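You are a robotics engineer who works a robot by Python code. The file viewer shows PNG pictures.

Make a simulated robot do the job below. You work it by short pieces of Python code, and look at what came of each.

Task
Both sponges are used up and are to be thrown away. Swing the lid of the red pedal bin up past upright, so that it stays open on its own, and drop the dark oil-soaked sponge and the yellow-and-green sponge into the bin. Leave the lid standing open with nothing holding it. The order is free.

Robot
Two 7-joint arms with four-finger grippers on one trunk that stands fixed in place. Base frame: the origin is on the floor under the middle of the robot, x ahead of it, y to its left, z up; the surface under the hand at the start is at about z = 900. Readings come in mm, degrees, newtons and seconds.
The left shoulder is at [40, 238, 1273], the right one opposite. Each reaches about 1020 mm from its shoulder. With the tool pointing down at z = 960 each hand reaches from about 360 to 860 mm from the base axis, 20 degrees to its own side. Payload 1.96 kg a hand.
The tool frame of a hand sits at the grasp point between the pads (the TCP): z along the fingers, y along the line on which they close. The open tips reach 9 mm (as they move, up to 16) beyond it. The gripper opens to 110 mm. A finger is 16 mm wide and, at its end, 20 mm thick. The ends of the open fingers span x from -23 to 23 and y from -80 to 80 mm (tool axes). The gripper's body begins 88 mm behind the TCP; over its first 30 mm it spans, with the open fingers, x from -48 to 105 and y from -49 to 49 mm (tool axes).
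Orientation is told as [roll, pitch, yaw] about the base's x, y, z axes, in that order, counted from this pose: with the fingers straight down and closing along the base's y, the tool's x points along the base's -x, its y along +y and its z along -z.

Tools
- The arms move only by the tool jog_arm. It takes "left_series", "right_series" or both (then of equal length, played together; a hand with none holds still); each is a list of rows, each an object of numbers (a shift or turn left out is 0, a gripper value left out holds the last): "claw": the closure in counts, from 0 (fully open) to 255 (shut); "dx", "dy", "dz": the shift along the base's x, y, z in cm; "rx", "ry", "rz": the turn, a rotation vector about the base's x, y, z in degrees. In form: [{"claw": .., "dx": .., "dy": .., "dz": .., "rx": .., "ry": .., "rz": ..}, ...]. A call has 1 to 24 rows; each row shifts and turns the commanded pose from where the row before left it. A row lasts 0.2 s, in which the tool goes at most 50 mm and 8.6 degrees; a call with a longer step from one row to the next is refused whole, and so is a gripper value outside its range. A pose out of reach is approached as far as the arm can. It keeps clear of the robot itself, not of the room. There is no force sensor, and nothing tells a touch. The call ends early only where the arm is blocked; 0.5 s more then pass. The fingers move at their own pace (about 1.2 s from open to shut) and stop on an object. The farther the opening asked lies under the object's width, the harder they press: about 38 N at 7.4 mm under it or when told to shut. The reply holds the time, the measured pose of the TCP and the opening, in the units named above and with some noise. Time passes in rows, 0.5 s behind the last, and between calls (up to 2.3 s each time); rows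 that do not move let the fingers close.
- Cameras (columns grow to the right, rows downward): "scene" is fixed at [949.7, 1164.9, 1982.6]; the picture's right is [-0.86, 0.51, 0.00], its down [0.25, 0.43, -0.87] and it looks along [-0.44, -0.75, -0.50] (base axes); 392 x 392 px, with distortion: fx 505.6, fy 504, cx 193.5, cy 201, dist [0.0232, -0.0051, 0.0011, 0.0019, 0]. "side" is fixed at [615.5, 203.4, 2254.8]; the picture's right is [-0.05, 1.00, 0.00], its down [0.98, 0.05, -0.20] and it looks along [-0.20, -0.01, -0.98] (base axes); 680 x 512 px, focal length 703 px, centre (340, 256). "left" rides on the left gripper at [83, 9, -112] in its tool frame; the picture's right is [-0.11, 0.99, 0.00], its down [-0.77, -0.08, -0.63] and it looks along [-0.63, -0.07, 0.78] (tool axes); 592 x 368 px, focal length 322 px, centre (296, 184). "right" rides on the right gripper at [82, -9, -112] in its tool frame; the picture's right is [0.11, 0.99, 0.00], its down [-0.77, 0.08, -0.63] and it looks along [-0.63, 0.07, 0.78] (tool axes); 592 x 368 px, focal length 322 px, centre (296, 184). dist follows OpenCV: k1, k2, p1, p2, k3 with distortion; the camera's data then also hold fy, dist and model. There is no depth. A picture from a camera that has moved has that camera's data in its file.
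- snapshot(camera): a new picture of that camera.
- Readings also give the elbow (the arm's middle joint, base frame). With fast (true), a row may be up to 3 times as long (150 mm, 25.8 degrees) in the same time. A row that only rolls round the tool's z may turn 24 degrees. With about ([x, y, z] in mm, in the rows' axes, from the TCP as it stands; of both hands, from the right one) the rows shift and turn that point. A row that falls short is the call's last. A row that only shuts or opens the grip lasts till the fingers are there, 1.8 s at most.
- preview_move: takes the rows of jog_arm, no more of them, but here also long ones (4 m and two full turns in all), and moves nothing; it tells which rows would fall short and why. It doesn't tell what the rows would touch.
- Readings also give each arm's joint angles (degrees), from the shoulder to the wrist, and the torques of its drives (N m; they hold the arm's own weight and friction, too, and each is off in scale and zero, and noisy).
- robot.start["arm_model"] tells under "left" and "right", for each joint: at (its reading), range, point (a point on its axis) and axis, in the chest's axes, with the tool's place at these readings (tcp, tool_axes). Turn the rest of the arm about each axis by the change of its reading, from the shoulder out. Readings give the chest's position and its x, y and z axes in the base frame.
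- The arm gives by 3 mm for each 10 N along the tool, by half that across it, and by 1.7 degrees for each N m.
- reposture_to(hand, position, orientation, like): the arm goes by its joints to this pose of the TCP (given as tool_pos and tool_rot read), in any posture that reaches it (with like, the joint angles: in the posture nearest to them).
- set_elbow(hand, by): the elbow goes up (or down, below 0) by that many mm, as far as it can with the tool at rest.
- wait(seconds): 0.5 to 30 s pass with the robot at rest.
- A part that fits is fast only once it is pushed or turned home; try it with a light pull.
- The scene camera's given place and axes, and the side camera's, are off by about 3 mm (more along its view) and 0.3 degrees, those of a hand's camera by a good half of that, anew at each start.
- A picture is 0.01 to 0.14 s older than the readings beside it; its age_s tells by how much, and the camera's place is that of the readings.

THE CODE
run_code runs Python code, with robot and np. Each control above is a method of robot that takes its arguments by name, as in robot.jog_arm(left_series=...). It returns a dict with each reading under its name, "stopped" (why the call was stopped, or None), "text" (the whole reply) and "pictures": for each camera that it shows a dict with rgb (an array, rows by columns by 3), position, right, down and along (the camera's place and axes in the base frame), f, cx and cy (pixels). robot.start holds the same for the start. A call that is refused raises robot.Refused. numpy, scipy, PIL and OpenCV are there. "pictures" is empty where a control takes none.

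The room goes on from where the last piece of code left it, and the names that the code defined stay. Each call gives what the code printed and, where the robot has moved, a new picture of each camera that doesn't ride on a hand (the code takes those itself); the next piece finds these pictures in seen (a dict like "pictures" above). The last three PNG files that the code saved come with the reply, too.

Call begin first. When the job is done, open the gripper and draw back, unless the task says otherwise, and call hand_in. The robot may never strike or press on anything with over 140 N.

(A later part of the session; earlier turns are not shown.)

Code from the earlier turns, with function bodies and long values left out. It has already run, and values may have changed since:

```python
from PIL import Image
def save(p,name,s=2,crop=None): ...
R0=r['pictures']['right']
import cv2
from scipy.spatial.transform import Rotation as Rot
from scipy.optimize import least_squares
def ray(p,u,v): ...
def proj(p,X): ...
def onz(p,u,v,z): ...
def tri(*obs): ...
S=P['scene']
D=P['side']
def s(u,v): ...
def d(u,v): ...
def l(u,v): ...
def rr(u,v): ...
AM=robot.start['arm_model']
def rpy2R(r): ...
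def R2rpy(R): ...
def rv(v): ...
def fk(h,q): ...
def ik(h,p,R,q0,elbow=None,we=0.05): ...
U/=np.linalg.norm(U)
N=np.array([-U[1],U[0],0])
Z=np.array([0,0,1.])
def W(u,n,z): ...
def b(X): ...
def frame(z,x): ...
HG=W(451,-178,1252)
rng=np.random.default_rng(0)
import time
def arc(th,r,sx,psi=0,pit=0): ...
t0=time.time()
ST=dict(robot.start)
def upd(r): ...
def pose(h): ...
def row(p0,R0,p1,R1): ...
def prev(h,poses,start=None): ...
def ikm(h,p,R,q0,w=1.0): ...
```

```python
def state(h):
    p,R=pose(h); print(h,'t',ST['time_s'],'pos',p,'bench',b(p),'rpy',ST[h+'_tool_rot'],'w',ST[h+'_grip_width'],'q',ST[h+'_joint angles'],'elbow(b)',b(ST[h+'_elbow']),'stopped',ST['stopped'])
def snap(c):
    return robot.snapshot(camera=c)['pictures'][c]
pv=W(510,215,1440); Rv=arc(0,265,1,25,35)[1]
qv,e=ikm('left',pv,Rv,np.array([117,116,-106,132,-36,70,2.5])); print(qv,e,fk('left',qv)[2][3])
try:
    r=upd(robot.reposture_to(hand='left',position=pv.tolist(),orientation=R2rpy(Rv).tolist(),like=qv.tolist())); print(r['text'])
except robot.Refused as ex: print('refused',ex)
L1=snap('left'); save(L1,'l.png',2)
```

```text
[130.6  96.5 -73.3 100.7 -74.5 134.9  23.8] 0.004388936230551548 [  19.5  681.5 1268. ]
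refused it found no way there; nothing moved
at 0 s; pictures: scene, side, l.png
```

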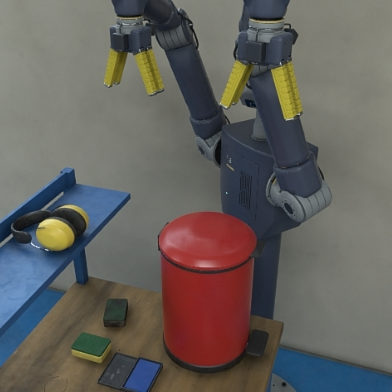

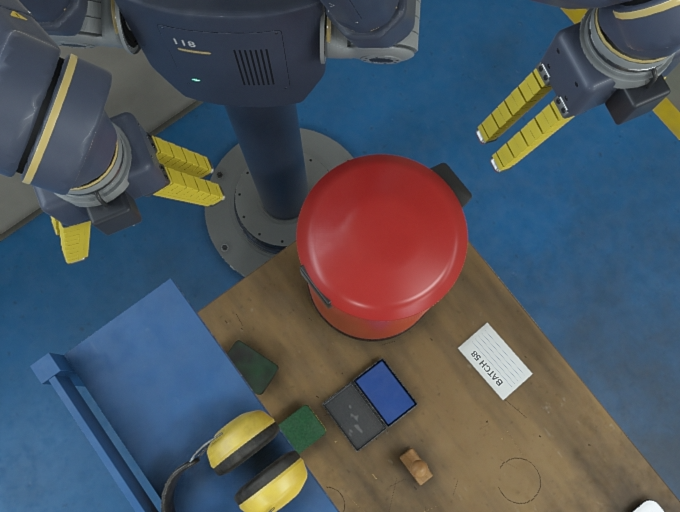

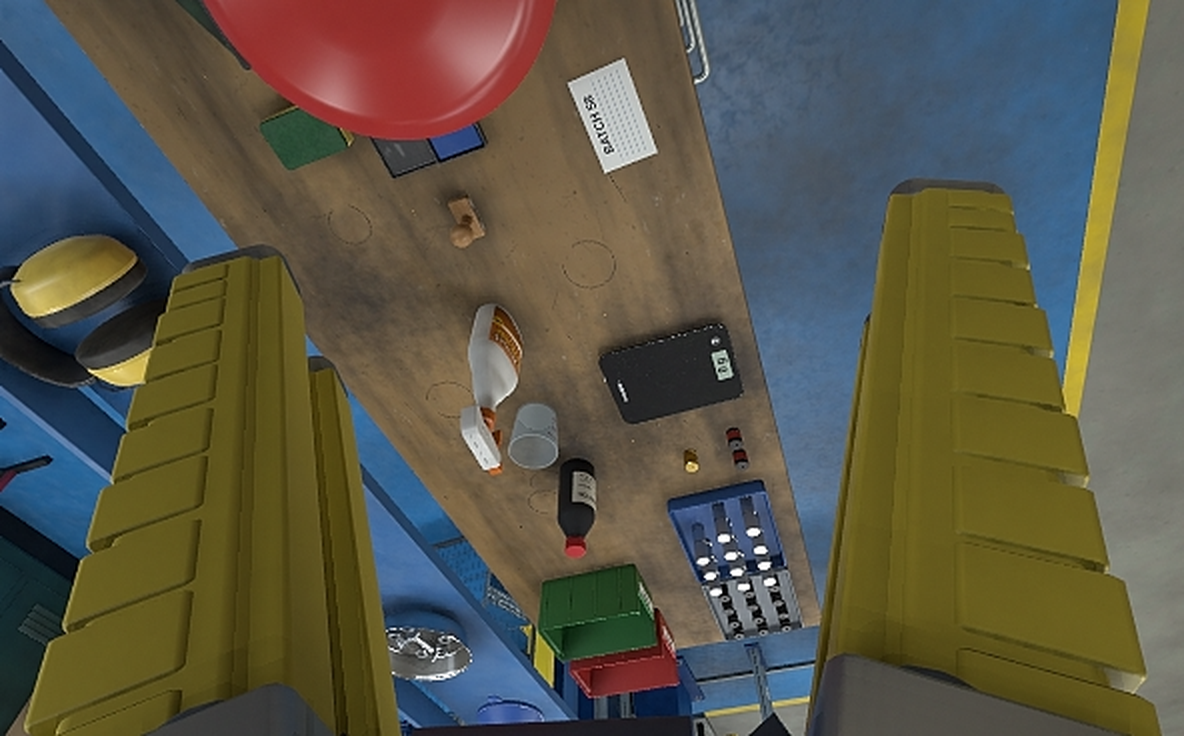

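```python
print('side wall',b(onz(L1,1147/2,5/2,0)),b(onz(L1,1083/2,410/2,0)))
q0=np.array(ST['left_joint angles'])
def showpath(h,qs,n=4):
    for qa,qb in zip(qs[:-1],qs[1:]):
        pa=fk(h,qa)[0];pb=fk(h,qb)[0]
        for t in np.linspace(0,1,n+1)[1:]:
            q=qa+(qb-qa)*t;p,R,pts,_=fk(h,q)
            dd=(pb-pa)/np.linalg.norm(pb-pa); dev=np.linalg.norm((p-pa)-dd*np.clip((p-pa)@dd,0,np.linalg.norm(pb-pa)))
            print(q,'tcp',b(p),'wr',b(pts[5]),'el',b(pts[3]),'dev',round(dev),'sink',round(min(pa[2],pb[2])-p[2]))
        print()
qs=[q0,np.array([145,20,100,45,-48,140,60.]),np.array([125,35,20,35,-10,125,45.]),np.array([130,55,-60,45,-50,125,35.]),qv]
showpath('left',qs)
```

```text
side wall [1190.5 1250.3    0. ] [2604.8 1244.     0. ]
[158.5  -5.6 108.1  61.8 -48.3 156.2  73.4] tcp [ 584.8  132.5 1624.5] wr [ 596.9  115.5 1851.4] el [ 308.4   31.5 1681.8] dev 19 sink -107
[154.    2.9 105.4  56.2 -48.2 150.8  69. ] tcp [ 639.4  200.1 1594.7] wr [ 665.7  164.4 1818.3] el [ 373.7   62.8 1664.9] dev 25 sink -77
[149.5  11.5 102.7  50.6 -48.1 145.4  64.5] tcp [ 684.1  272.2 1558.3] wr [ 726.6  216.3 1775.1] el [ 433.3   97.5 1637.5] dev 19 sink -40
[145.  20. 100.  45. -48. 140.  60.] tcp [ 717.1  348.  1517.9] wr [ 777.5  270.9 1723.7] el [ 484.6  135.7 1601.2] dev 0 sink 0

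[140.   23.8  80.   42.5 -38.5 136.2  56.2] tcp [ 694.7  423.7 1540.6] wr [ 766.9  319.9 1730.2] el [ 509.8  148.4 1576.9] dev 52 sink -23
[135.   27.5  60.   40.  -29.  132.5  52.5] tcp [ 667.5  471.  1584.4] wr [ 756.2  335.9 1745.1] el [ 530.8  158.9 1552.9] dev 68 sink -67
[130.   31.2  40.   37.5 -19.5 128.8  48.8] tcp [ 647.2  484.8 1641.8] wr [ 756.   321.3 1757.4] el [ 549.   166.8 1528.5] dev 50 sink -124
[125.  35.  20.  35. -10. 125.  45.] tcp [ 643.9  464.6 1700.6] wr [ 772.3  284.5 1755.4] el [ 565.7  172.7 1502.6] dev 0 sink -183

[126.2  40.    0.   37.5 -20.  125.   42.5] tcp [ 551.8  420.4 1785.4] wr [ 742.8  296.3 1780.1] el [ 564.6  201.9 1500.1] dev 111 sink -85
[127.5  45.  -20.   40.  -30.  125.   40. ] tcp [ 508.6  323.3 1834.3] wr [ 729.6  289.5 1789.9] el [ 564.3  229.3 1493. ] dev 150 sink -134
[128.8  50.  -40.   42.5 -40.  125.   37.5] tcp [ 524.7  207.5 1833.3] wr [ 736.4  272.8 1779.9] el [ 564.9  255.8 1481. ] dev 109 sink -133
[130.  55. -60.  45. -50. 125.  35.] tcp [ 591.1  108.8 1775.7] wr [ 762.4  256.2 1746.2] el [ 565.7  282.6 1463.9] dev 0 sink -75

[130.2  65.4 -63.3  58.9 -56.1 127.5  32.2] tcp [ 576.3  141.1 1704.9] wr [ 730.4  308.6 1716.1] el [ 556.8  348.5 1420.6] dev 10 sink -265
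[130.3  75.8 -66.6  72.9 -62.3 129.9  29.4] tcp [ 560.1  168.9 1623.1] wr [ 693.4  346.8 1673.3] el [ 536.   408.2 1372.5] dev 13 sink -183
[130.5  86.1 -69.9  86.8 -68.4 132.4  26.6] tcp [ 539.1  193.6 1533.5] wr [ 652.2  371.6 1619.9] el [ 504.   459.9 1321.1] dev 10 sink -94
[130.6  96.5 -73.3 100.7 -74.5 134.9  23.8] tcp [ 510.  215. 1440.] wr [ 606.3  384.2 1558.4] el [ 461.7  501.7 1268. ] dev 0 sink 0
at 0 s; pictures: none, as the robot has not moved
```

```python
def goq(h,q):
    p,R,_,_=fk(h,q)
    r=upd(robot.reposture_to(hand=h,position=p.tolist(),orientation=R2rpy(R).tolist(),like=list(map(float,q))))
    state(h); return r
try:
    for q in qs[1:]:
        goq('left',q)
        if ST['stopped'] or np.abs(np.array(ST['left_joint angles'])-q).max()>25: print('differs');break
except robot.Refused as ex: print('refused',ex)
L1=snap('left'); save(L1,'l.png',2)
```

```text
left t 2.3 pos [ 313.9  732.5 1517.6] bench [ 717.4  347.1 1517.6] rpy [10.0, 23.4, 13.0] w 109.8 q [142.9, 19.8, 95.1, 44.9, -44.2, 141.1, 56.6] elbow(b) [ 490.7  130.1 1595.8] stopped None
left t 3.9 pos [ 180.2  774.5 1701.3] bench [ 644.   466.5 1701.3] rpy [71.2, 40.6, 64.0] w 109.9 q [136.6, 24.9, 68.4, 34.8, -57.5, 120.7, 65.8] elbow(b) [ 521.6  145.3 1565.9] stopped None
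differs
at 4 s; pictures: scene, side, l.png
```

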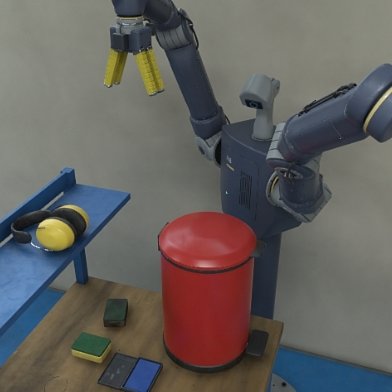

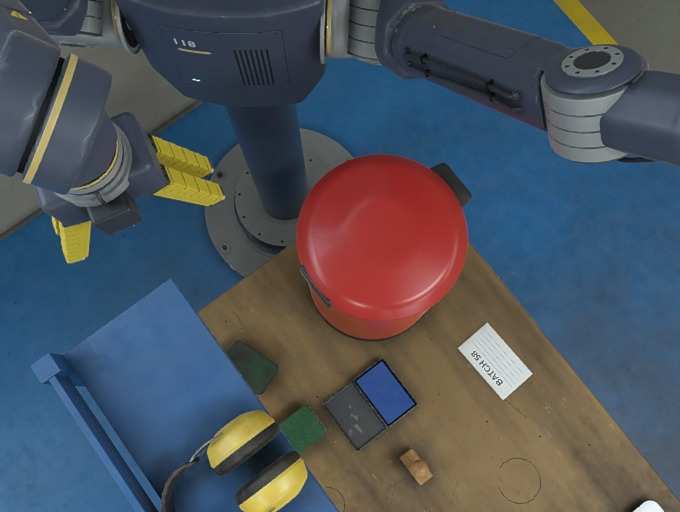

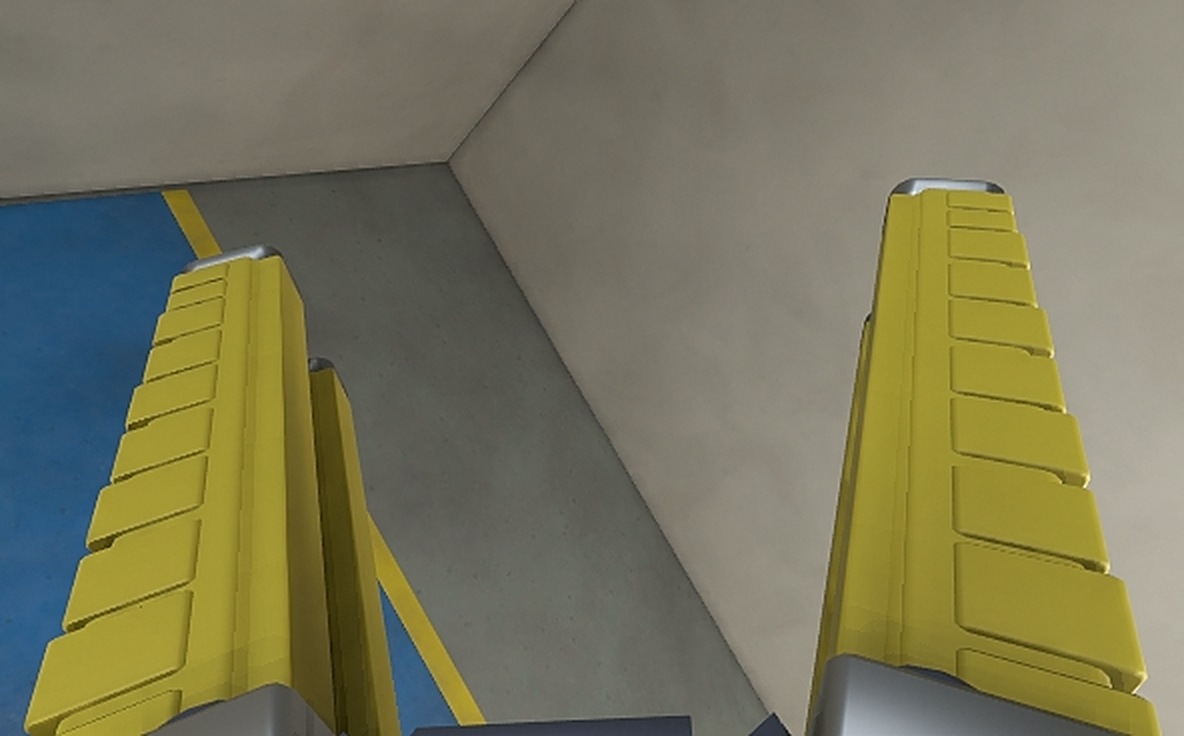

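```python
showpath('left',[np.array(ST['left_joint angles']),np.array([135,55,-70,40,-40,120,35.])])
try:
    goq('left',np.array([135,55,-70,40,-40,120,35.]))
except robot.Refused as ex: print('refused',ex)
```

```text
[136.2  32.4  33.8  36.1 -53.1 120.5  58.1] tcp [ 514.5  471.1 1795.5] wr [ 710.   354.  1798.6] el [ 527.3  192.4 1554.5] dev 156 sink -95
[135.8  40.   -0.8  37.4 -48.8 120.3  50.4] tcp [ 452.7  376.6 1867.3] wr [ 675.9  351.  1828.7] el [ 533.4  228.2 1539.5] dev 222 sink -166
[135.4  47.5 -35.4  38.7 -44.4 120.2  42.7] tcp [ 489.6  237.6 1879.5] wr [ 697.8  308.1 1819.5] el [ 543.4  258.4 1515. ] dev 166 sink -179
[135.  55. -70.  40. -40. 120.  35.] tcp [ 608.7  121.4 1803.2] wr [ 770.9  271.5 1747.5] el [ 555.5  289.6 1478.5] dev 0 sink -102

refused it found no way there; nothing moved
at 4 s; pictures: scene, side
```

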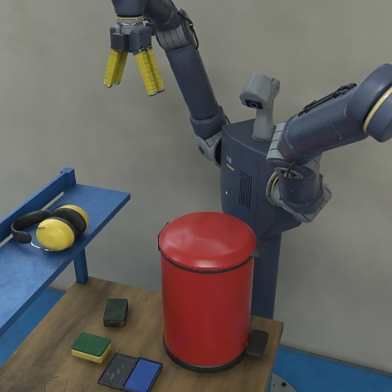

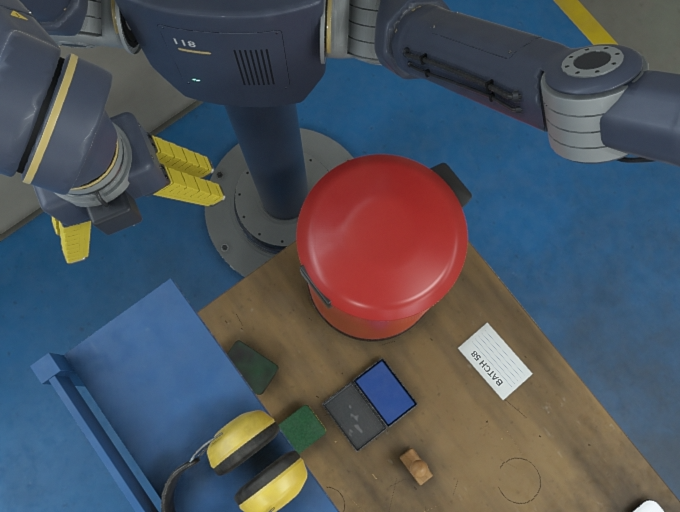

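```python
qa=np.array([135,55,-75,40,20,110,35.]); qb=np.array([135,65,-80,55,-60,120,30.])
showpath('left',[np.array(ST['left_joint angles']),qa,qb,qv])
try:
    goq('left',qa)
except robot.Refused as ex: print('refused',ex)
```

```text
[136.2  32.4  32.6  36.1 -38.1 118.   58.1] tcp [ 537.4  499.6 1767.9] wr [ 707.6  351.8 1801.8] el [ 526.9  192.1 1555. ] dev 124 sink -67
[135.8  40.   -3.3  37.4 -18.8 115.3  50.4] tcp [ 478.7  459.1 1838.2] wr [ 674.5  342.7 1832.8] el [ 533.2  226.9 1540.1] dev 174 sink -137
[135.4  47.5 -39.2  38.7   0.6 112.7  42.7] tcp [ 498.8  373.6 1885.3] wr [ 702.   294.2 1819.4] el [ 544.   256.3 1514.9] dev 130 sink -184
[135.  55. -75.  40.  20. 110.  35.] tcp [ 603.   286.8 1876.3] wr [ 781.4  257.8 1737.5] el [ 557.   287.6 1477.1] dev 0 sink -175

[135.   57.5 -76.2  43.8   0.  112.5  33.8] tcp [ 588.9  219.  1846.8] wr [ 777.9  266.4 1728.5] el [ 557.1  303.2 1465.9] dev 39 sink -177
[135.   60.  -77.5  47.5 -20.  115.   32.5] tcp [ 595.7  157.7 1799.1] wr [ 774.1  274.3 1718.4] el [ 556.4  318.5 1454.3] dev 53 sink -130
[135.   62.5 -78.8  51.2 -40.  117.5  31.2] tcp [ 621.2  111.6 1737.9] wr [ 770.1  281.4 1707.2] el [ 555.   333.5 1442.4] dev 40 sink -69
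[135.  65. -80.  55. -60. 120.  30.] tcp [ 661.4   86.8 1669.4] wr [ 765.8  287.8 1695. ] el [ 553.   348.3 1430.2] dev 0 sink 0

[133.9  72.9 -78.3  66.4 -63.6 123.7  28.4] tcp [ 630.7  123.9 1615.4] wr [ 738.1  319.1 1663.7] el [ 541.7  392.6 1389.7] dev 9 sink -175
[132.8  80.8 -76.6  77.9 -67.3 127.4  26.9] tcp [ 594.7  158.4 1558.8] wr [ 701.6  346.5 1630.4] el [ 522.5  433.4 1348.5] dev 12 sink -119
[131.7  88.6 -74.9  89.3 -70.9 131.2  25.3] tcp [ 554.2  189.  1500.1] wr [ 657.2  368.7 1595.3] el [ 495.7  470.  1307.7] dev 9 sink -60
[130.6  96.5 -73.3 100.7 -74.5 134.9  23.8] tcp [ 510.  215. 1440.] wr [ 606.3  384.2 1558.4] el [ 461.7  501.7 1268. ] dev 0 sink 0

left t 11.0 pos [ 267.1  613.6 1876.3] bench [ 604.1  288.  1876.3] rpy [128.8, 12.7, 131.5] w 109.9 q [152.4, 53.4, -122.5, 40.2, 41.3, 129.0, 19.8] elbow(b) [ 520.8  312.3 1516.3] stopped None
at 11 s; pictures: scene, side
```

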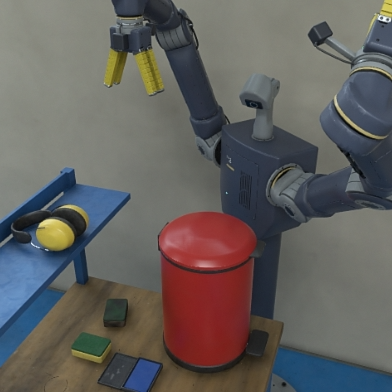

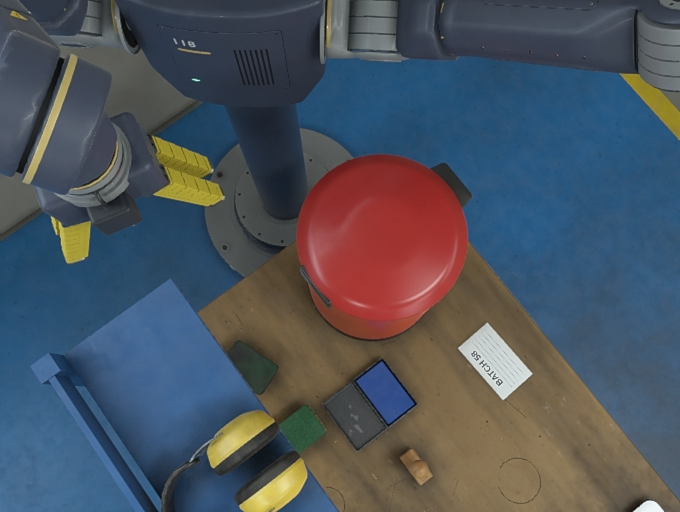

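```python
try:
    goq('left',qb); goq('left',qv)
except robot.Refused as ex: print('refused',ex)
L1=snap('left'); save(L1,'l.png',2)
```

```text
left t 14.4 pos [ 443.   498.1 1669.3] bench [ 661.1   85.4 1669.3] rpy [83.0, -19.0, -164.2] w 109.6 q [133.7, 64.9, -77.5, 55.2, -61.2, 120.2, 30.6] elbow(b) [ 557.9  344.4 1428.1] stopped None
refused it found no way there; nothing moved
at 14 s; pictures: scene, side, l.png
```

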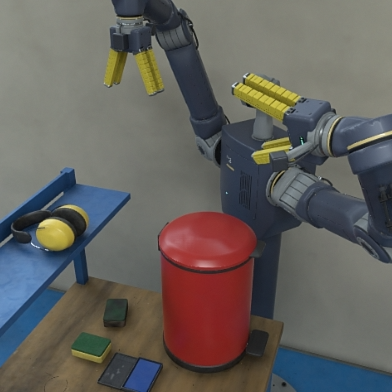

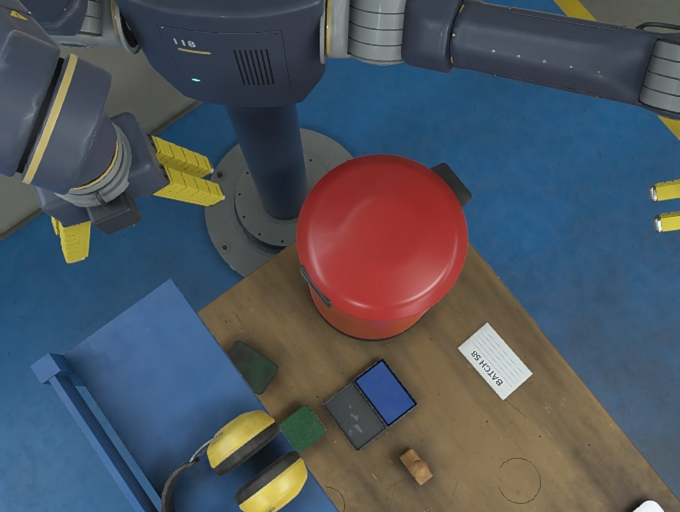

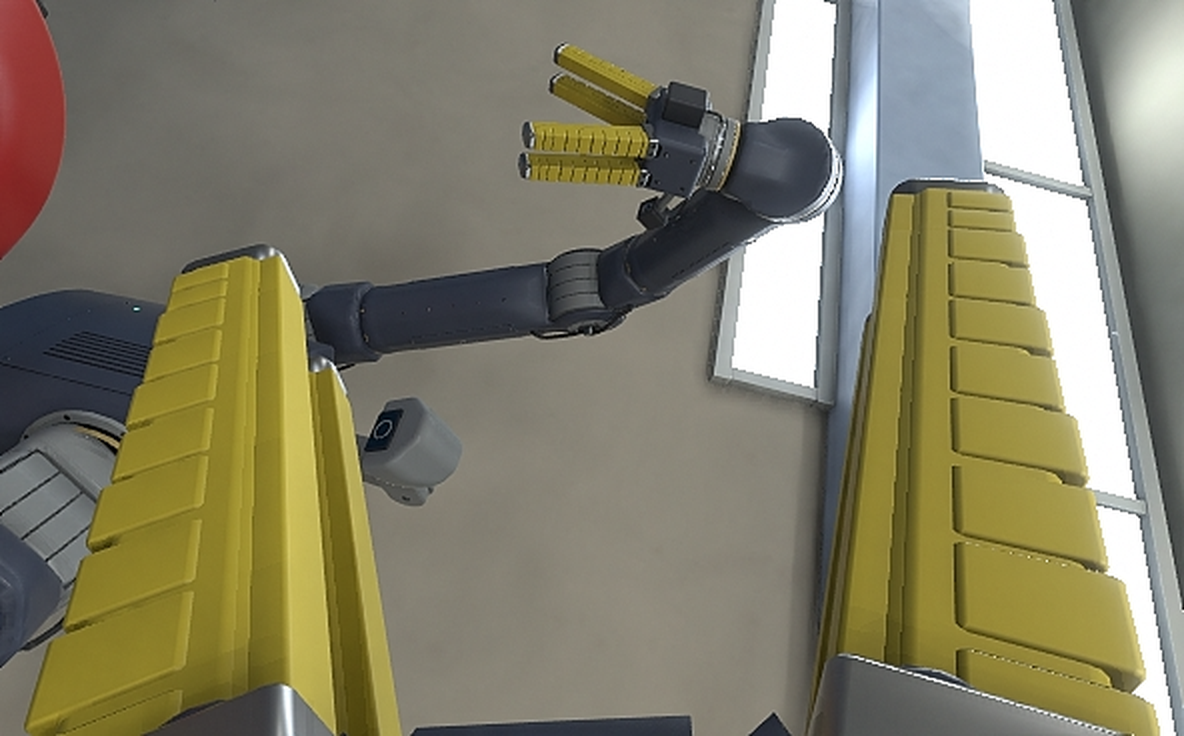

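```python
for ps0,pse,pit0,pite in [(25,-15,5,-25),(25,0,5,-30),(25,0,0,-15),(20,-20,0,-10)]:
    p,R=arc(0,265,1,ps0,pit0)
    ps=[(W(520,170,1420),arc(0,265,1,25,15)[1]),(p-R[:,2]*70,R),(p,R)]+[arc(th,265,1,ps0+(pse-ps0)*th/110,pit0+(pite-pit0)*th/110) for th in range(10,111,10)]
    print(ps0,pse,pit0,pite,prev('left',ps))
print(prev('left',[(pv,Rv)]))
```

```text
25 -15 5 -25 left hand would fall short: row 14 (row 14: the arm would meet the other arm; short by 28.0 mm and 5.0 degrees; no clear posture reaches the last pose from here; it does with the tool turned by [-11.0, -10.0, -4.0] degrees about the base axes)
25 0 5 -30 every row is in reach
25 0 0 -15 every row is in reach
20 -20 0 -10 left hand would fall short: row 13, 14 (row 13: the arm would meet the other arm; short by 16.0 mm and 3.0 degrees; no clear posture reaches the last pose from here; it does with the tool turned by [-22.0, -17.0, -10.0] degrees about the base axes)
every row is in reach
at 14 s; pictures: scene, side
```

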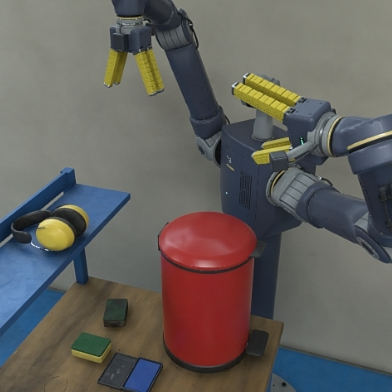

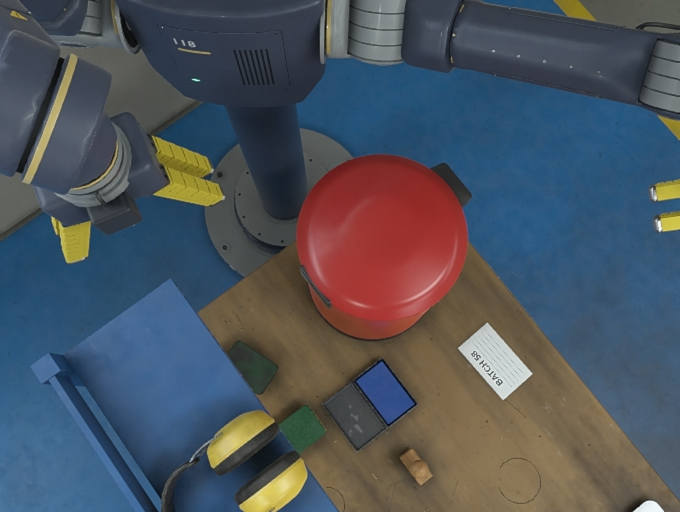

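```python
def rows_to(p0,R0,p1,R1,step=35,ang=7):
    dr=Rot.from_matrix(R1@R0.T).as_rotvec(degrees=True)
    n=max(1,int(np.ceil(max(np.linalg.norm(p1-p0)/step,np.linalg.norm(dr)/ang))))
    dp=(p1-p0)/10/n; dr=dr/n
    return [dict(dx=float(dp[0]),dy=float(dp[1]),dz=float(dp[2]),rx=float(dr[0]),ry=float(dr[1]),rz=float(dr[2])) for _ in range(n)]
def move(h,poses,step=35,ang=7,claw=None,quiet=False):
    p0,R0=pose(h); rows=[]
    for p,R in poses:
        p=np.array(p,float); R=R0 if R is None else R
        rows+=rows_to(p0,R0,p,R,step,ang); p0,R0=p,R
    if claw is not None: rows[0]['claw']=claw
    for i in range(0,len(rows),24):
        r=upd(robot.jog_arm(**{h+'_series':rows[i:i+24]}))
        if r['stopped'] or 'short' in r['text']: print(r['text']); break
    p,R=pose(h)
    if not quiet: state(h); print('  err',p-p0,Rot.from_matrix(R@R0.T).as_rotvec(degrees=True))
    return r
def claw(h,c):
    r=upd(robot.jog_arm(**{h+'_series':[{'claw':c}]})); print('width',ST[h+'_grip_width']); return r
pr=W(170,-470,1560); Rr=rpy2R([0,0,80])
t=prev('right',[(pr,Rr)]); print(t)
if t.startswith('every'): move('right',[(pr,Rr)])
pl=W(510,160,1330); Rl=arc(0,265,1,25,12)[1]
t=prev('left',[(pl,Rl)]); print(t)
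if t.startswith('every'): move('left',[(pl,Rl)])
L1=snap('left'); save(L1,'l.png',2);R1=snap('right'); save(R1,'r.png',2)
```

```text
every row is in reach
right t 16.5 pos [ 434.8 -242.5 1559.9] bench [ 169.2 -468.2 1559.9] rpy [0.1, 0.0, 80.0] w 109.9 q [161.7, 29.3, -125.8, 79.5, -89.4, 142.0, 84.7] elbow(b) [-142.6 -445.4 1645.2] stopped None
  err [-1.8  0.8 -0.1] [ 0.   0.1 -0. ]
every row is in reach
left t 19.1 pos [ 279.1  453.8 1331.4] bench [ 508.3  159.5 1331.4] rpy [79.5, -5.0, -163.5] w 110.0 q [117.0, 112.6, -88.8, 116.4, -44.4, 93.3, 9.1] elbow(b) [ 366.5  554.3 1211.1] stopped None
  err [-0.9 -1.5  1.4] [-0.4 -0.2  0.1]
at 19 s; pictures: scene, side, l.png, r.png
```

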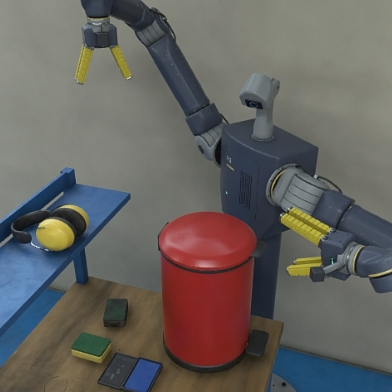

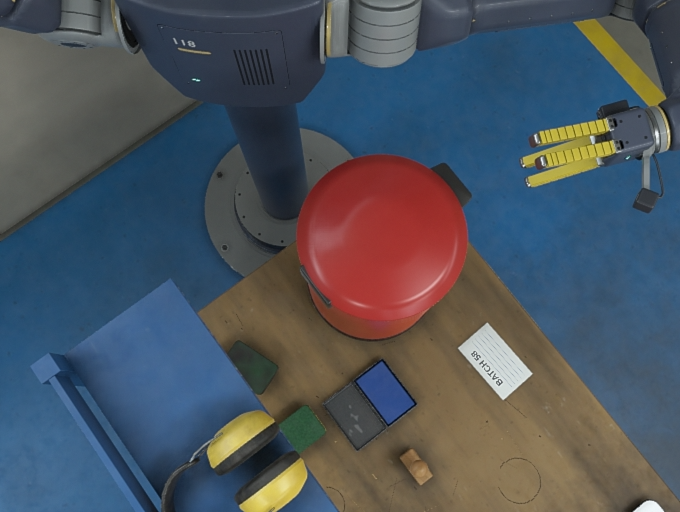

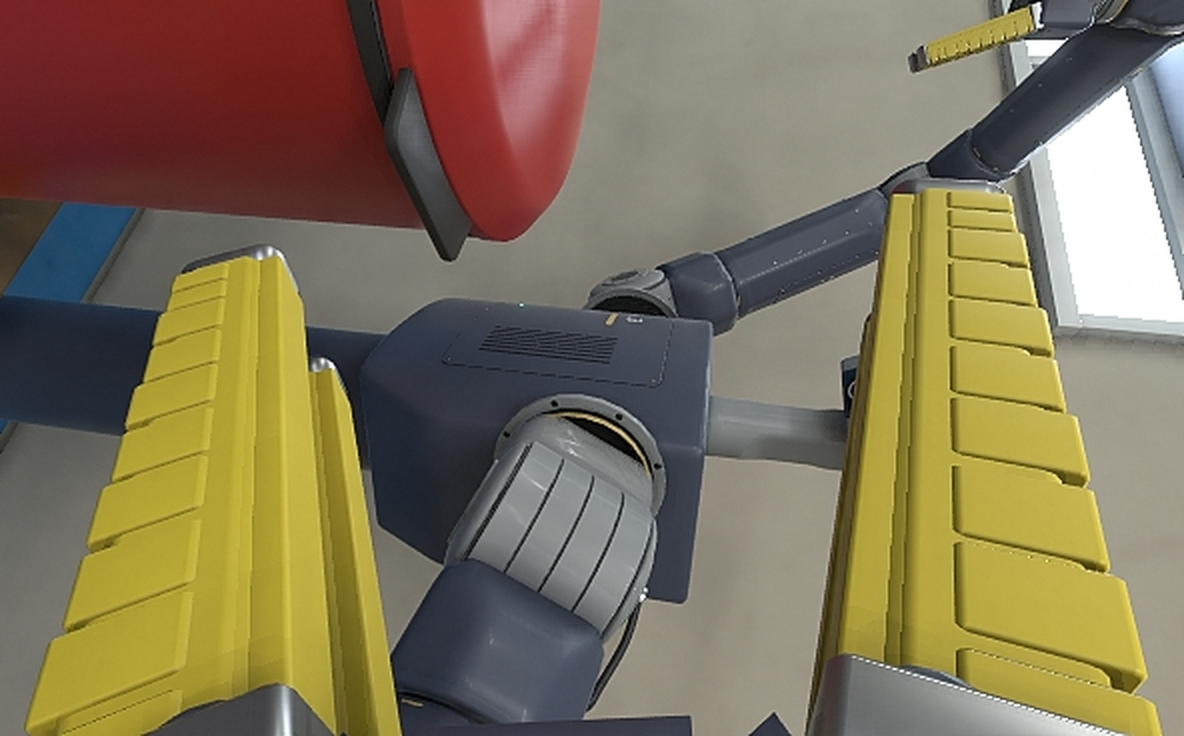

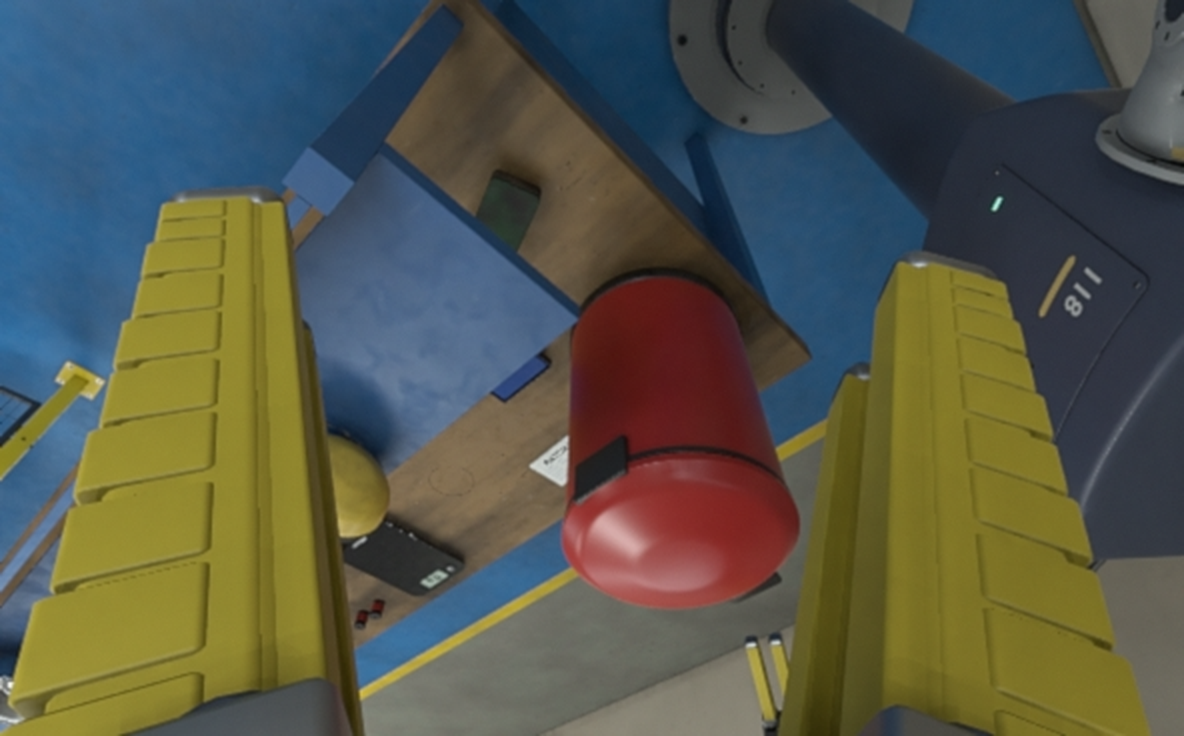

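```python
move('left',[(W(480,150,1400),arc(0,265,1,10,40)[1])])
L2=snap('left'); save(L2,'l2.png',2)
move('left',[(W(480,150,1250),arc(0,265,1,22,0)[1])],claw=205)
upd(robot.wait(seconds=0.5));state('left')
L3=snap('left'); save(L3,'l3.png',2)
```

```text
left t 20.5 pos [ 265.8  428.5 1399. ] bench [ 481.7  149.1 1399. ] rpy [49.8, -6.6, -146.4] w 110.0 q [114.0, 98.9, -56.8, 119.4, -73.4, 112.9, 44.4] elbow(b) [ 443.9  517.3 1273.3] stopped None
  err [ 1.8  0.4 -1. ] [0.4 0.5 0.2]
left t 22.3 pos [ 265.   426.5 1250.6] bench [ 479.8  148.1 1250.6] rpy [90.4, 0.1, -161.2] w 23.4 q [125.7, 124.2, -108.7, 124.7, -40.8, 83.4, -2.7] elbow(b) [ 305.8  556.4 1136. ] stopped None
  err [ 1.  -1.6  0.6] [-0.3 -0.2 -0.2]
left t 22.8 pos [ 265.   426.7 1250.8] bench [ 479.9  148.3 1250.8] rpy [90.2, 0.2, -161.1] w 23.4 q [125.6, 124.1, -108.5, 124.7, -41.0, 83.5, -2.6] elbow(b) [ 307.   556.3 1134.5] stopped None
at 23 s; pictures: scene, side, l2.png, l3.png
```

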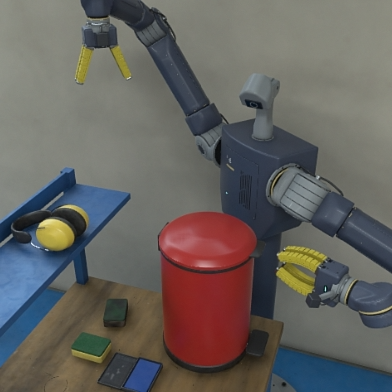

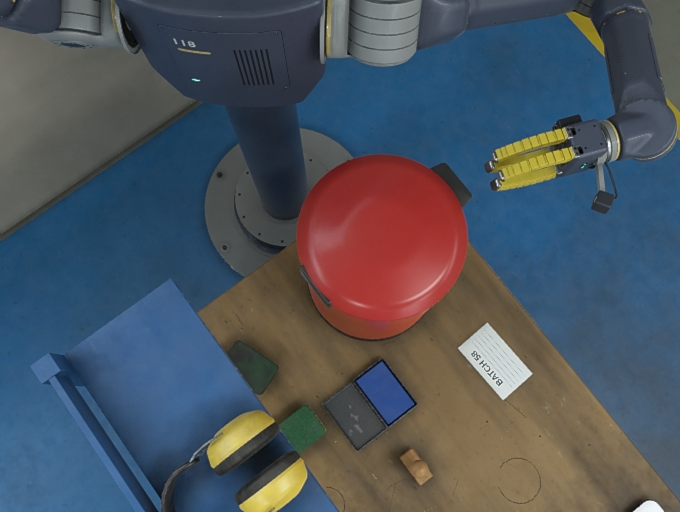

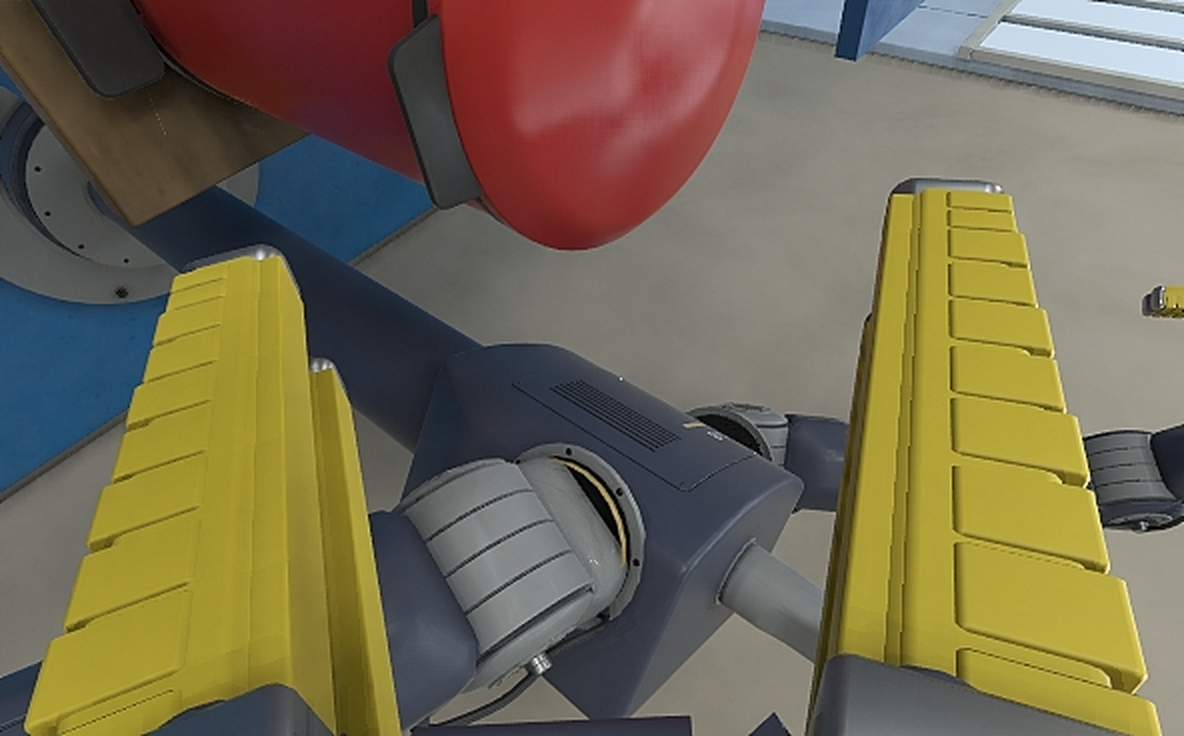

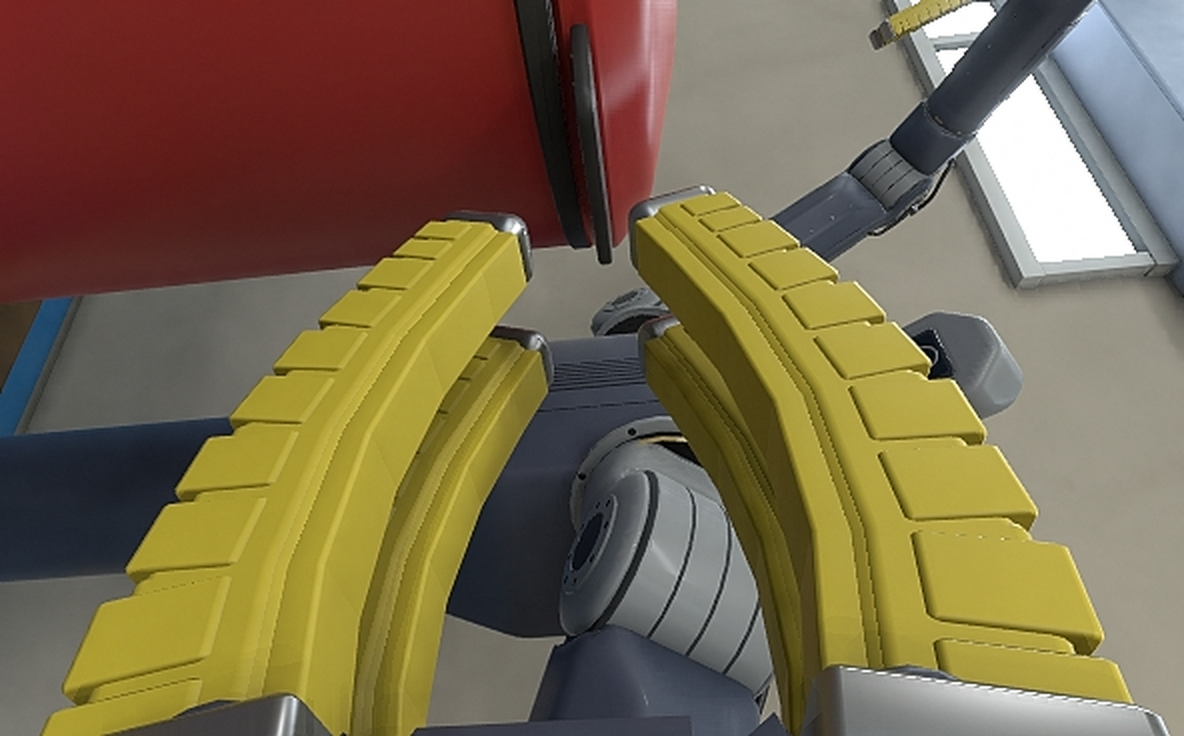

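```python
def o2(p,u,v):return (p,u/2,v/2)
def tb(*o):
    X,e=tri(*o); return b(X),e
print('far outer',tb(o2(L1,451,260),o2(L2,442,208),o2(L3,606,263)))
print('near root',tb(o2(L1,409,70),o2(L2,437,16),o2(L3,583,26)))
print('near outer',tb(o2(L1,390,128),o2(L2,393,55)))
zt=1253
for p,pts in [(L2,[(440,208),(428,195),(391,66),(399,44),(437,16),(482,196)]),(D,[(2*(270+690/4),2*(130+130/4)),(2*(270+808/4),2*(130+265/4))])]:
    print([b(onz(p,u/2,v/2,zt)) for u,v in pts])
# lid rim circle in side view
pts=[(106,430),(130,295),(250,152),(440,96),(600,132),(760,287),(792,430),(740,610),(600,728),(450,762),(300,735),(120,520)]
X=np.array([b(onz(D,270+u/4,130+v/4,zt)) for u,v in pts])
o=least_squares(lambda c:np.hypot(X[:,0]-c[0],X[:,1]-c[1])-c[2],[450,-57,120]);print(o.x,o.fun)
print('hinge side',[b(onz(D,270+u/4,130+v/4,1258)) for u,v in [(128,545),(243,693)]])
print('hinge R1',[b(onz(R1,u/2,v/2,1258)) for u,v in [(627,472),(574,500)]])
print('hinge tri',tb(o2(R1,627,473),(R0,340+192/4,215/4),(D,270+128/4,130+545/4)),tb(o2(R1,575,501),(R0,340+182/4,400/4),(D,270+243/4,130+693/4)))
print('hinge tri R only',tb(o2(R1,627,473),(R0,340+190/4,215/4)),tb(o2(R1,575,501),(R0,340+178/4,400/4)))
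print('hinge low',tb(o2(R1,625,436),(R0,340+160/4,178/4)))
save(R1,'r.png',6,(260,190,420,320))
```

```text
far outer (array([ 422.6,   86. , 1253.1]), [0.4, 0.4, 0.3])
near root (array([ 493.5,   63.2, 1254.4]), [0.1, 0.1, 0.1])
near outer (array([ 488.1,   84.1, 1252.2]), [1.1, 1.1])
[array([ 422.7,   87. , 1253. ]), array([ 431.5,   90.6, 1253. ]), array([ 484.9,   87.8, 1253. ]), array([ 490.3,   81.8, 1253. ]), array([ 493. ,   62.3, 1253. ]), array([ 415.2,   63.6, 1253. ])]
[array([ 419.7,   82.8, 1253. ]), array([ 486.9,   83.8, 1253. ])]
[451.4 -58.1 125.5] [-0.5  0.6  0.4 -0.6 -0.5  0.9  0.1  0.2 -1.  -0.7  1.8 -0.5]
hinge side [array([ 417.1, -178.6, 1258. ]), array([ 485. , -178.8, 1258. ])]
hinge R1 [array([ 414.9, -177.8, 1258. ]), array([ 479.9, -185.3, 1258. ])]
hinge tri (array([ 414.9, -176.7, 1256.4]), [1.7, 3.5, 2.6]) (array([ 484.1, -177.3, 1251.4]), [2.1, 2.9, 1.1])
hinge tri R only (array([ 412.1, -177.9, 1260.3]), [2.2, 2.2]) (array([ 483.7, -177.7, 1251.7]), [2.1, 2.1])
hinge low (array([ 413.5, -177.4, 1210.1]), [1.2, 1.2])
at 23 s; pictures: r.png
```

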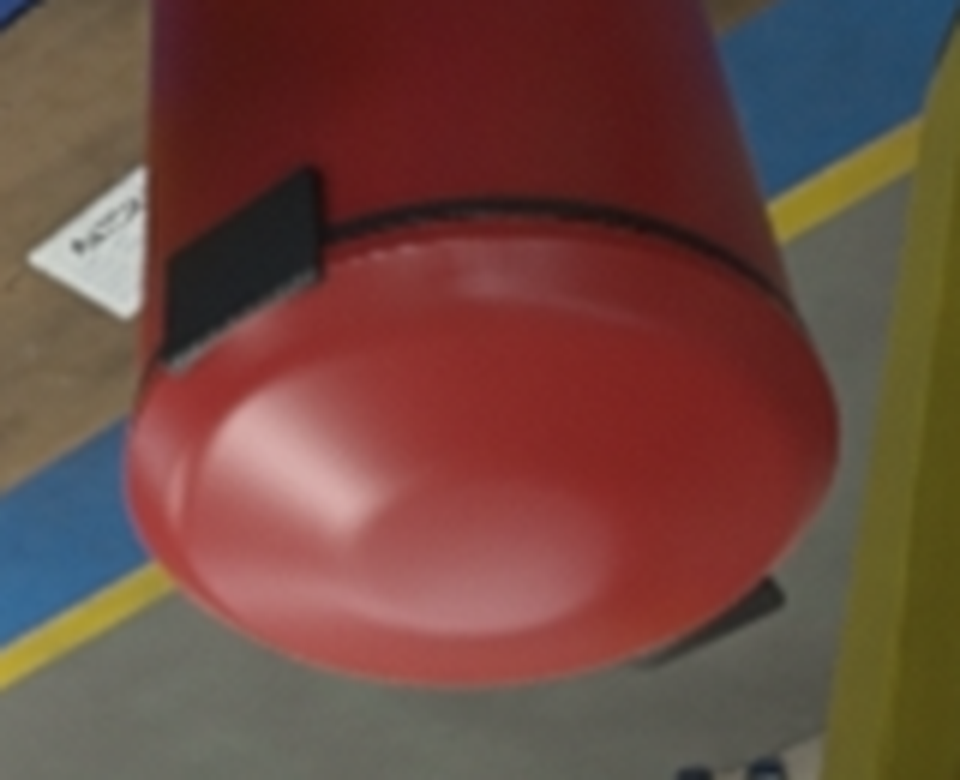

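```python
def toolplane(pic,h,u,v,x):
    p,R=pose(h);o,dd=ray(pic,u,v);o=R.T@(o-p);dd=R.T@dd
    return o+dd*(x-o[0])/dd[0]
for u,v,x in [(524,230,23),(512,214,23),(447,214,23),(533,275,7),(630,215,23),(640,204,23),(708,186,23),(634,262,7),(546,345,-7),(553,380,-23),(641,335,-7),(643,370,-23)]:
    print(u,v,toolplane(L3,'left',u/2,v/2,x))
save(L3,'l3.png',5,(200,0,400,210))
```

```text
524 230 [ 23.  -10.5   4.3]
512 214 [ 23.  -13.7  12.2]
447 214 [ 23.  -28.3  15.4]
533 275 [  7.  -12.   13.7]
630 215 [23.  10.8  6.4]
640 204 [23.  13.1 11. ]
708 186 [23.  27.8 16.4]
634 262 [ 7.  11.1 15.4]
546 345 [ -7.  -10.7   5.6]
553 380 [-23.  -11.7  12. ]
641 335 [-7.  11.3  6.3]
643 370 [-23.   11.3  13. ]
at 23 s; pictures: l3.png
```

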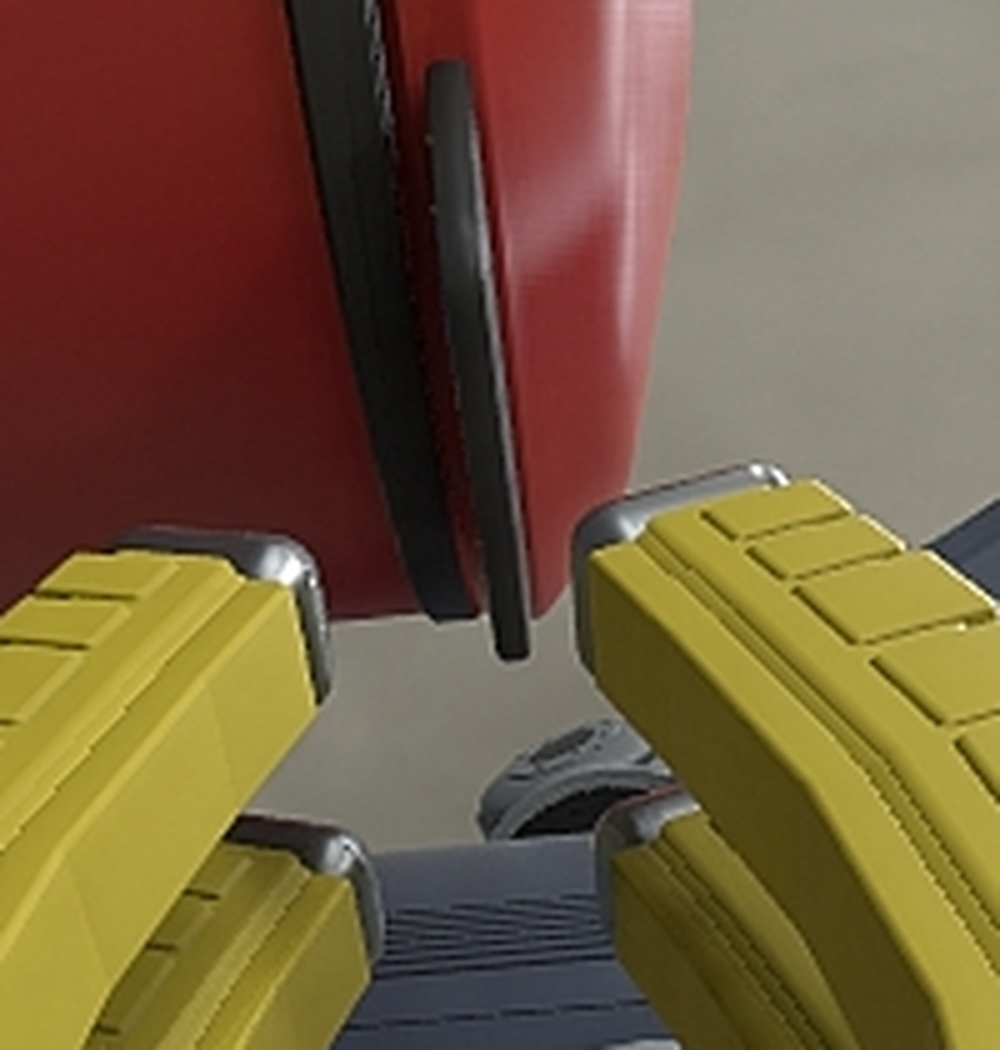

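```python
Yq=rv(Z*-1.3); U2=Yq@U; N2=Yq@N
HG=W(450,-176,1252)
def arc2(th,r,psi,pit,off=0):
    Q=rv(U2*th); R=Q@rv(U2*pit)@rv(Z*(-psi))@frame(-N2,U2)
    C=HG+Q@(N2*r+Z*off)
    return C-8*R[:,2],R
def plan(th):
    psi=np.interp(th,[0,20,60,110],[15,14,0,-3]); pit=np.interp(th,[0,50,110],[0,0,-10]); r=np.interp(th,[0,5,30],[257,257,254])
    return arc2(th,r,psi,pit)
p,R=plan(0);print(b(p))
print(prev('left',[(p+N2*30,R)]+[plan(t) for t in range(0,116,8)]))
move('left',[(p+N2*25,R)],step=15,ang=4)
L4=snap('left'); save(L4,'l.png',2)
def mark(pic,pts,name,s=2,crop=None):
    im=cv2.resize(np.asarray(pic['rgb']).astype(np.uint8),None,fx=s,fy=s,interpolation=cv2.INTER_CUBIC)
    for u,v in proj(pic,pts): cv2.circle(im,(int(round(u*s)),int(round(v*s))),3,(0,255,255),-1)
    im=Image.fromarray(im)
    if crop: im=im.crop([c*s for c in crop])
    im.save(name)
def tabpts(th):
    Q=rv(U2*th); return [HG+Q@(U2*a+N2*r) for a,r in [(-33,263),(33,263),(38,240),(-38,240),(0,264)]]
mark(L4,tabpts(0),'l.png',4,(150,0,450,220))
```

```text
[ 458.1   88.6 1252. ]
every row is in reach
left t 23.9 pos [ 269.9  388.8 1251.4] bench [ 458.7  116.5 1251.4] rpy [90.1, 0.2, -155.2] w 23.4 q [124.6, 126.3, -107.9, 133.7, -39.8, 68.7, 6.0] elbow(b) [ 290.   559.6 1129.1] stopped None
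  err [-1.8  2.2 -0.6] [-0.  -0.2  0.1]
at 24 s; pictures: scene, side, l.png
```

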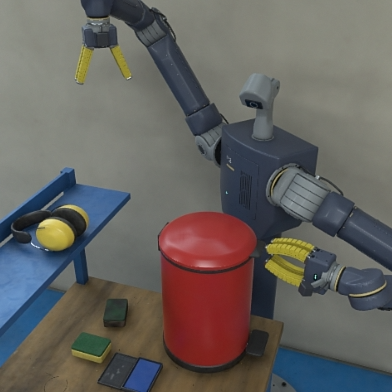

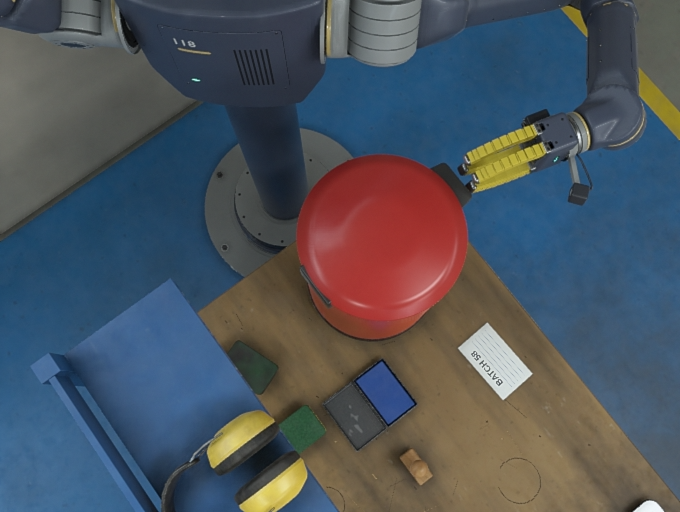

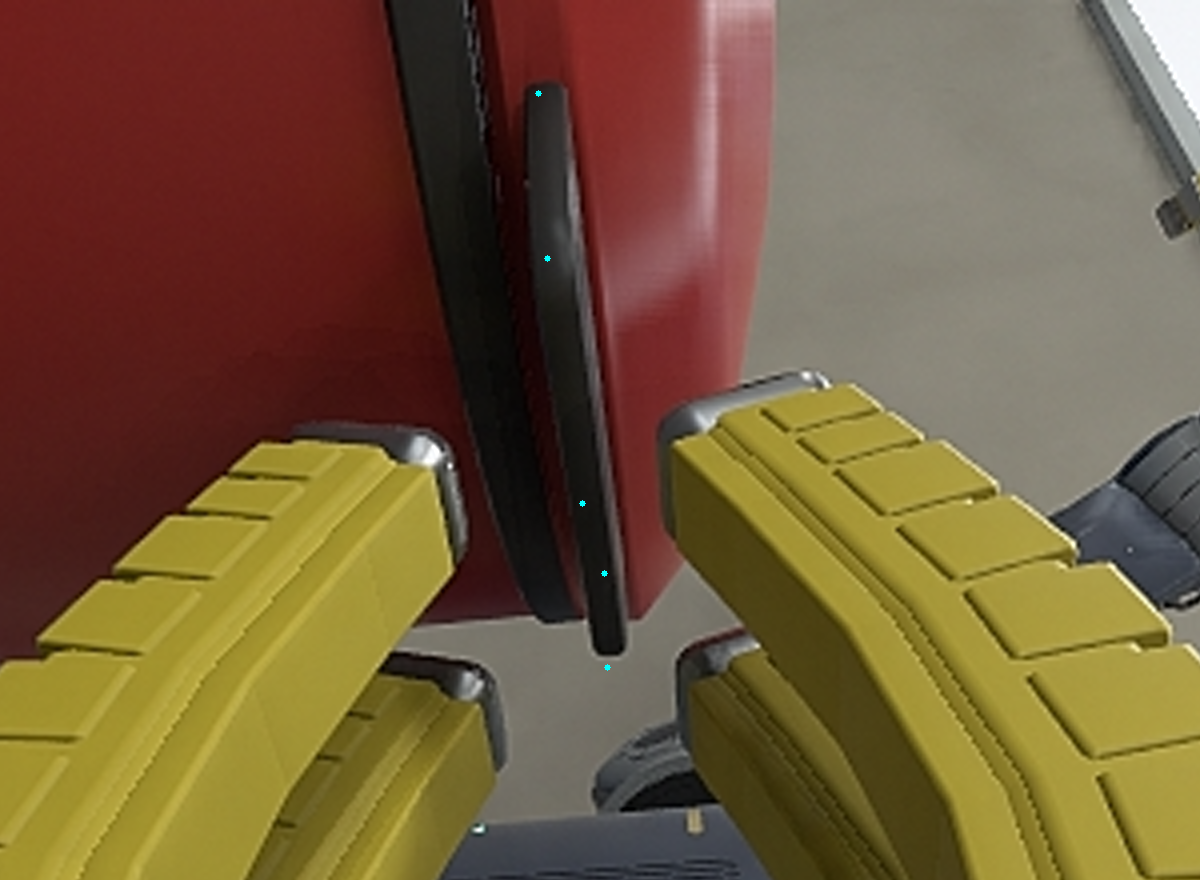

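```python
p,R=plan(0)
move('left',[(p+N2*6,R)],step=8,ang=4)
move('left',[(p,R)],step=4,ang=4)
L5=snap('left'); mark(L5,tabpts(0),'l.png',4,(150,0,450,220))
save(snap('side'),'d.png',8,(410,130,530,230))
```

```text
left t 24.9 pos [ 283.   370.3 1251. ] bench [ 456.5   93.9 1251. ] rpy [89.6, 0.0, -155.3] w 23.4 q [124.5, 123.6, -109.7, 135.2, -39.0, 63.6, 7.8] elbow(b) [ 307.   559.1 1142.8] stopped None
  err [-0.8 -1.7 -1. ] [0.4 0.2 0. ]
left t 25.6 pos [ 287.1  369.6 1251.9] bench [ 459.1   90.7 1251.9] rpy [90.3, -0.2, -155.4] w 23.4 q [124.9, 123.1, -110.7, 135.3, -38.2, 62.3, 7.7] elbow(b) [ 312.4  558.8 1137.5] stopped None
  err [-0.6  2.3 -0.1] [-0.4  0.1 -0.1]
at 26 s; pictures: scene, side, l.png, d.png
```

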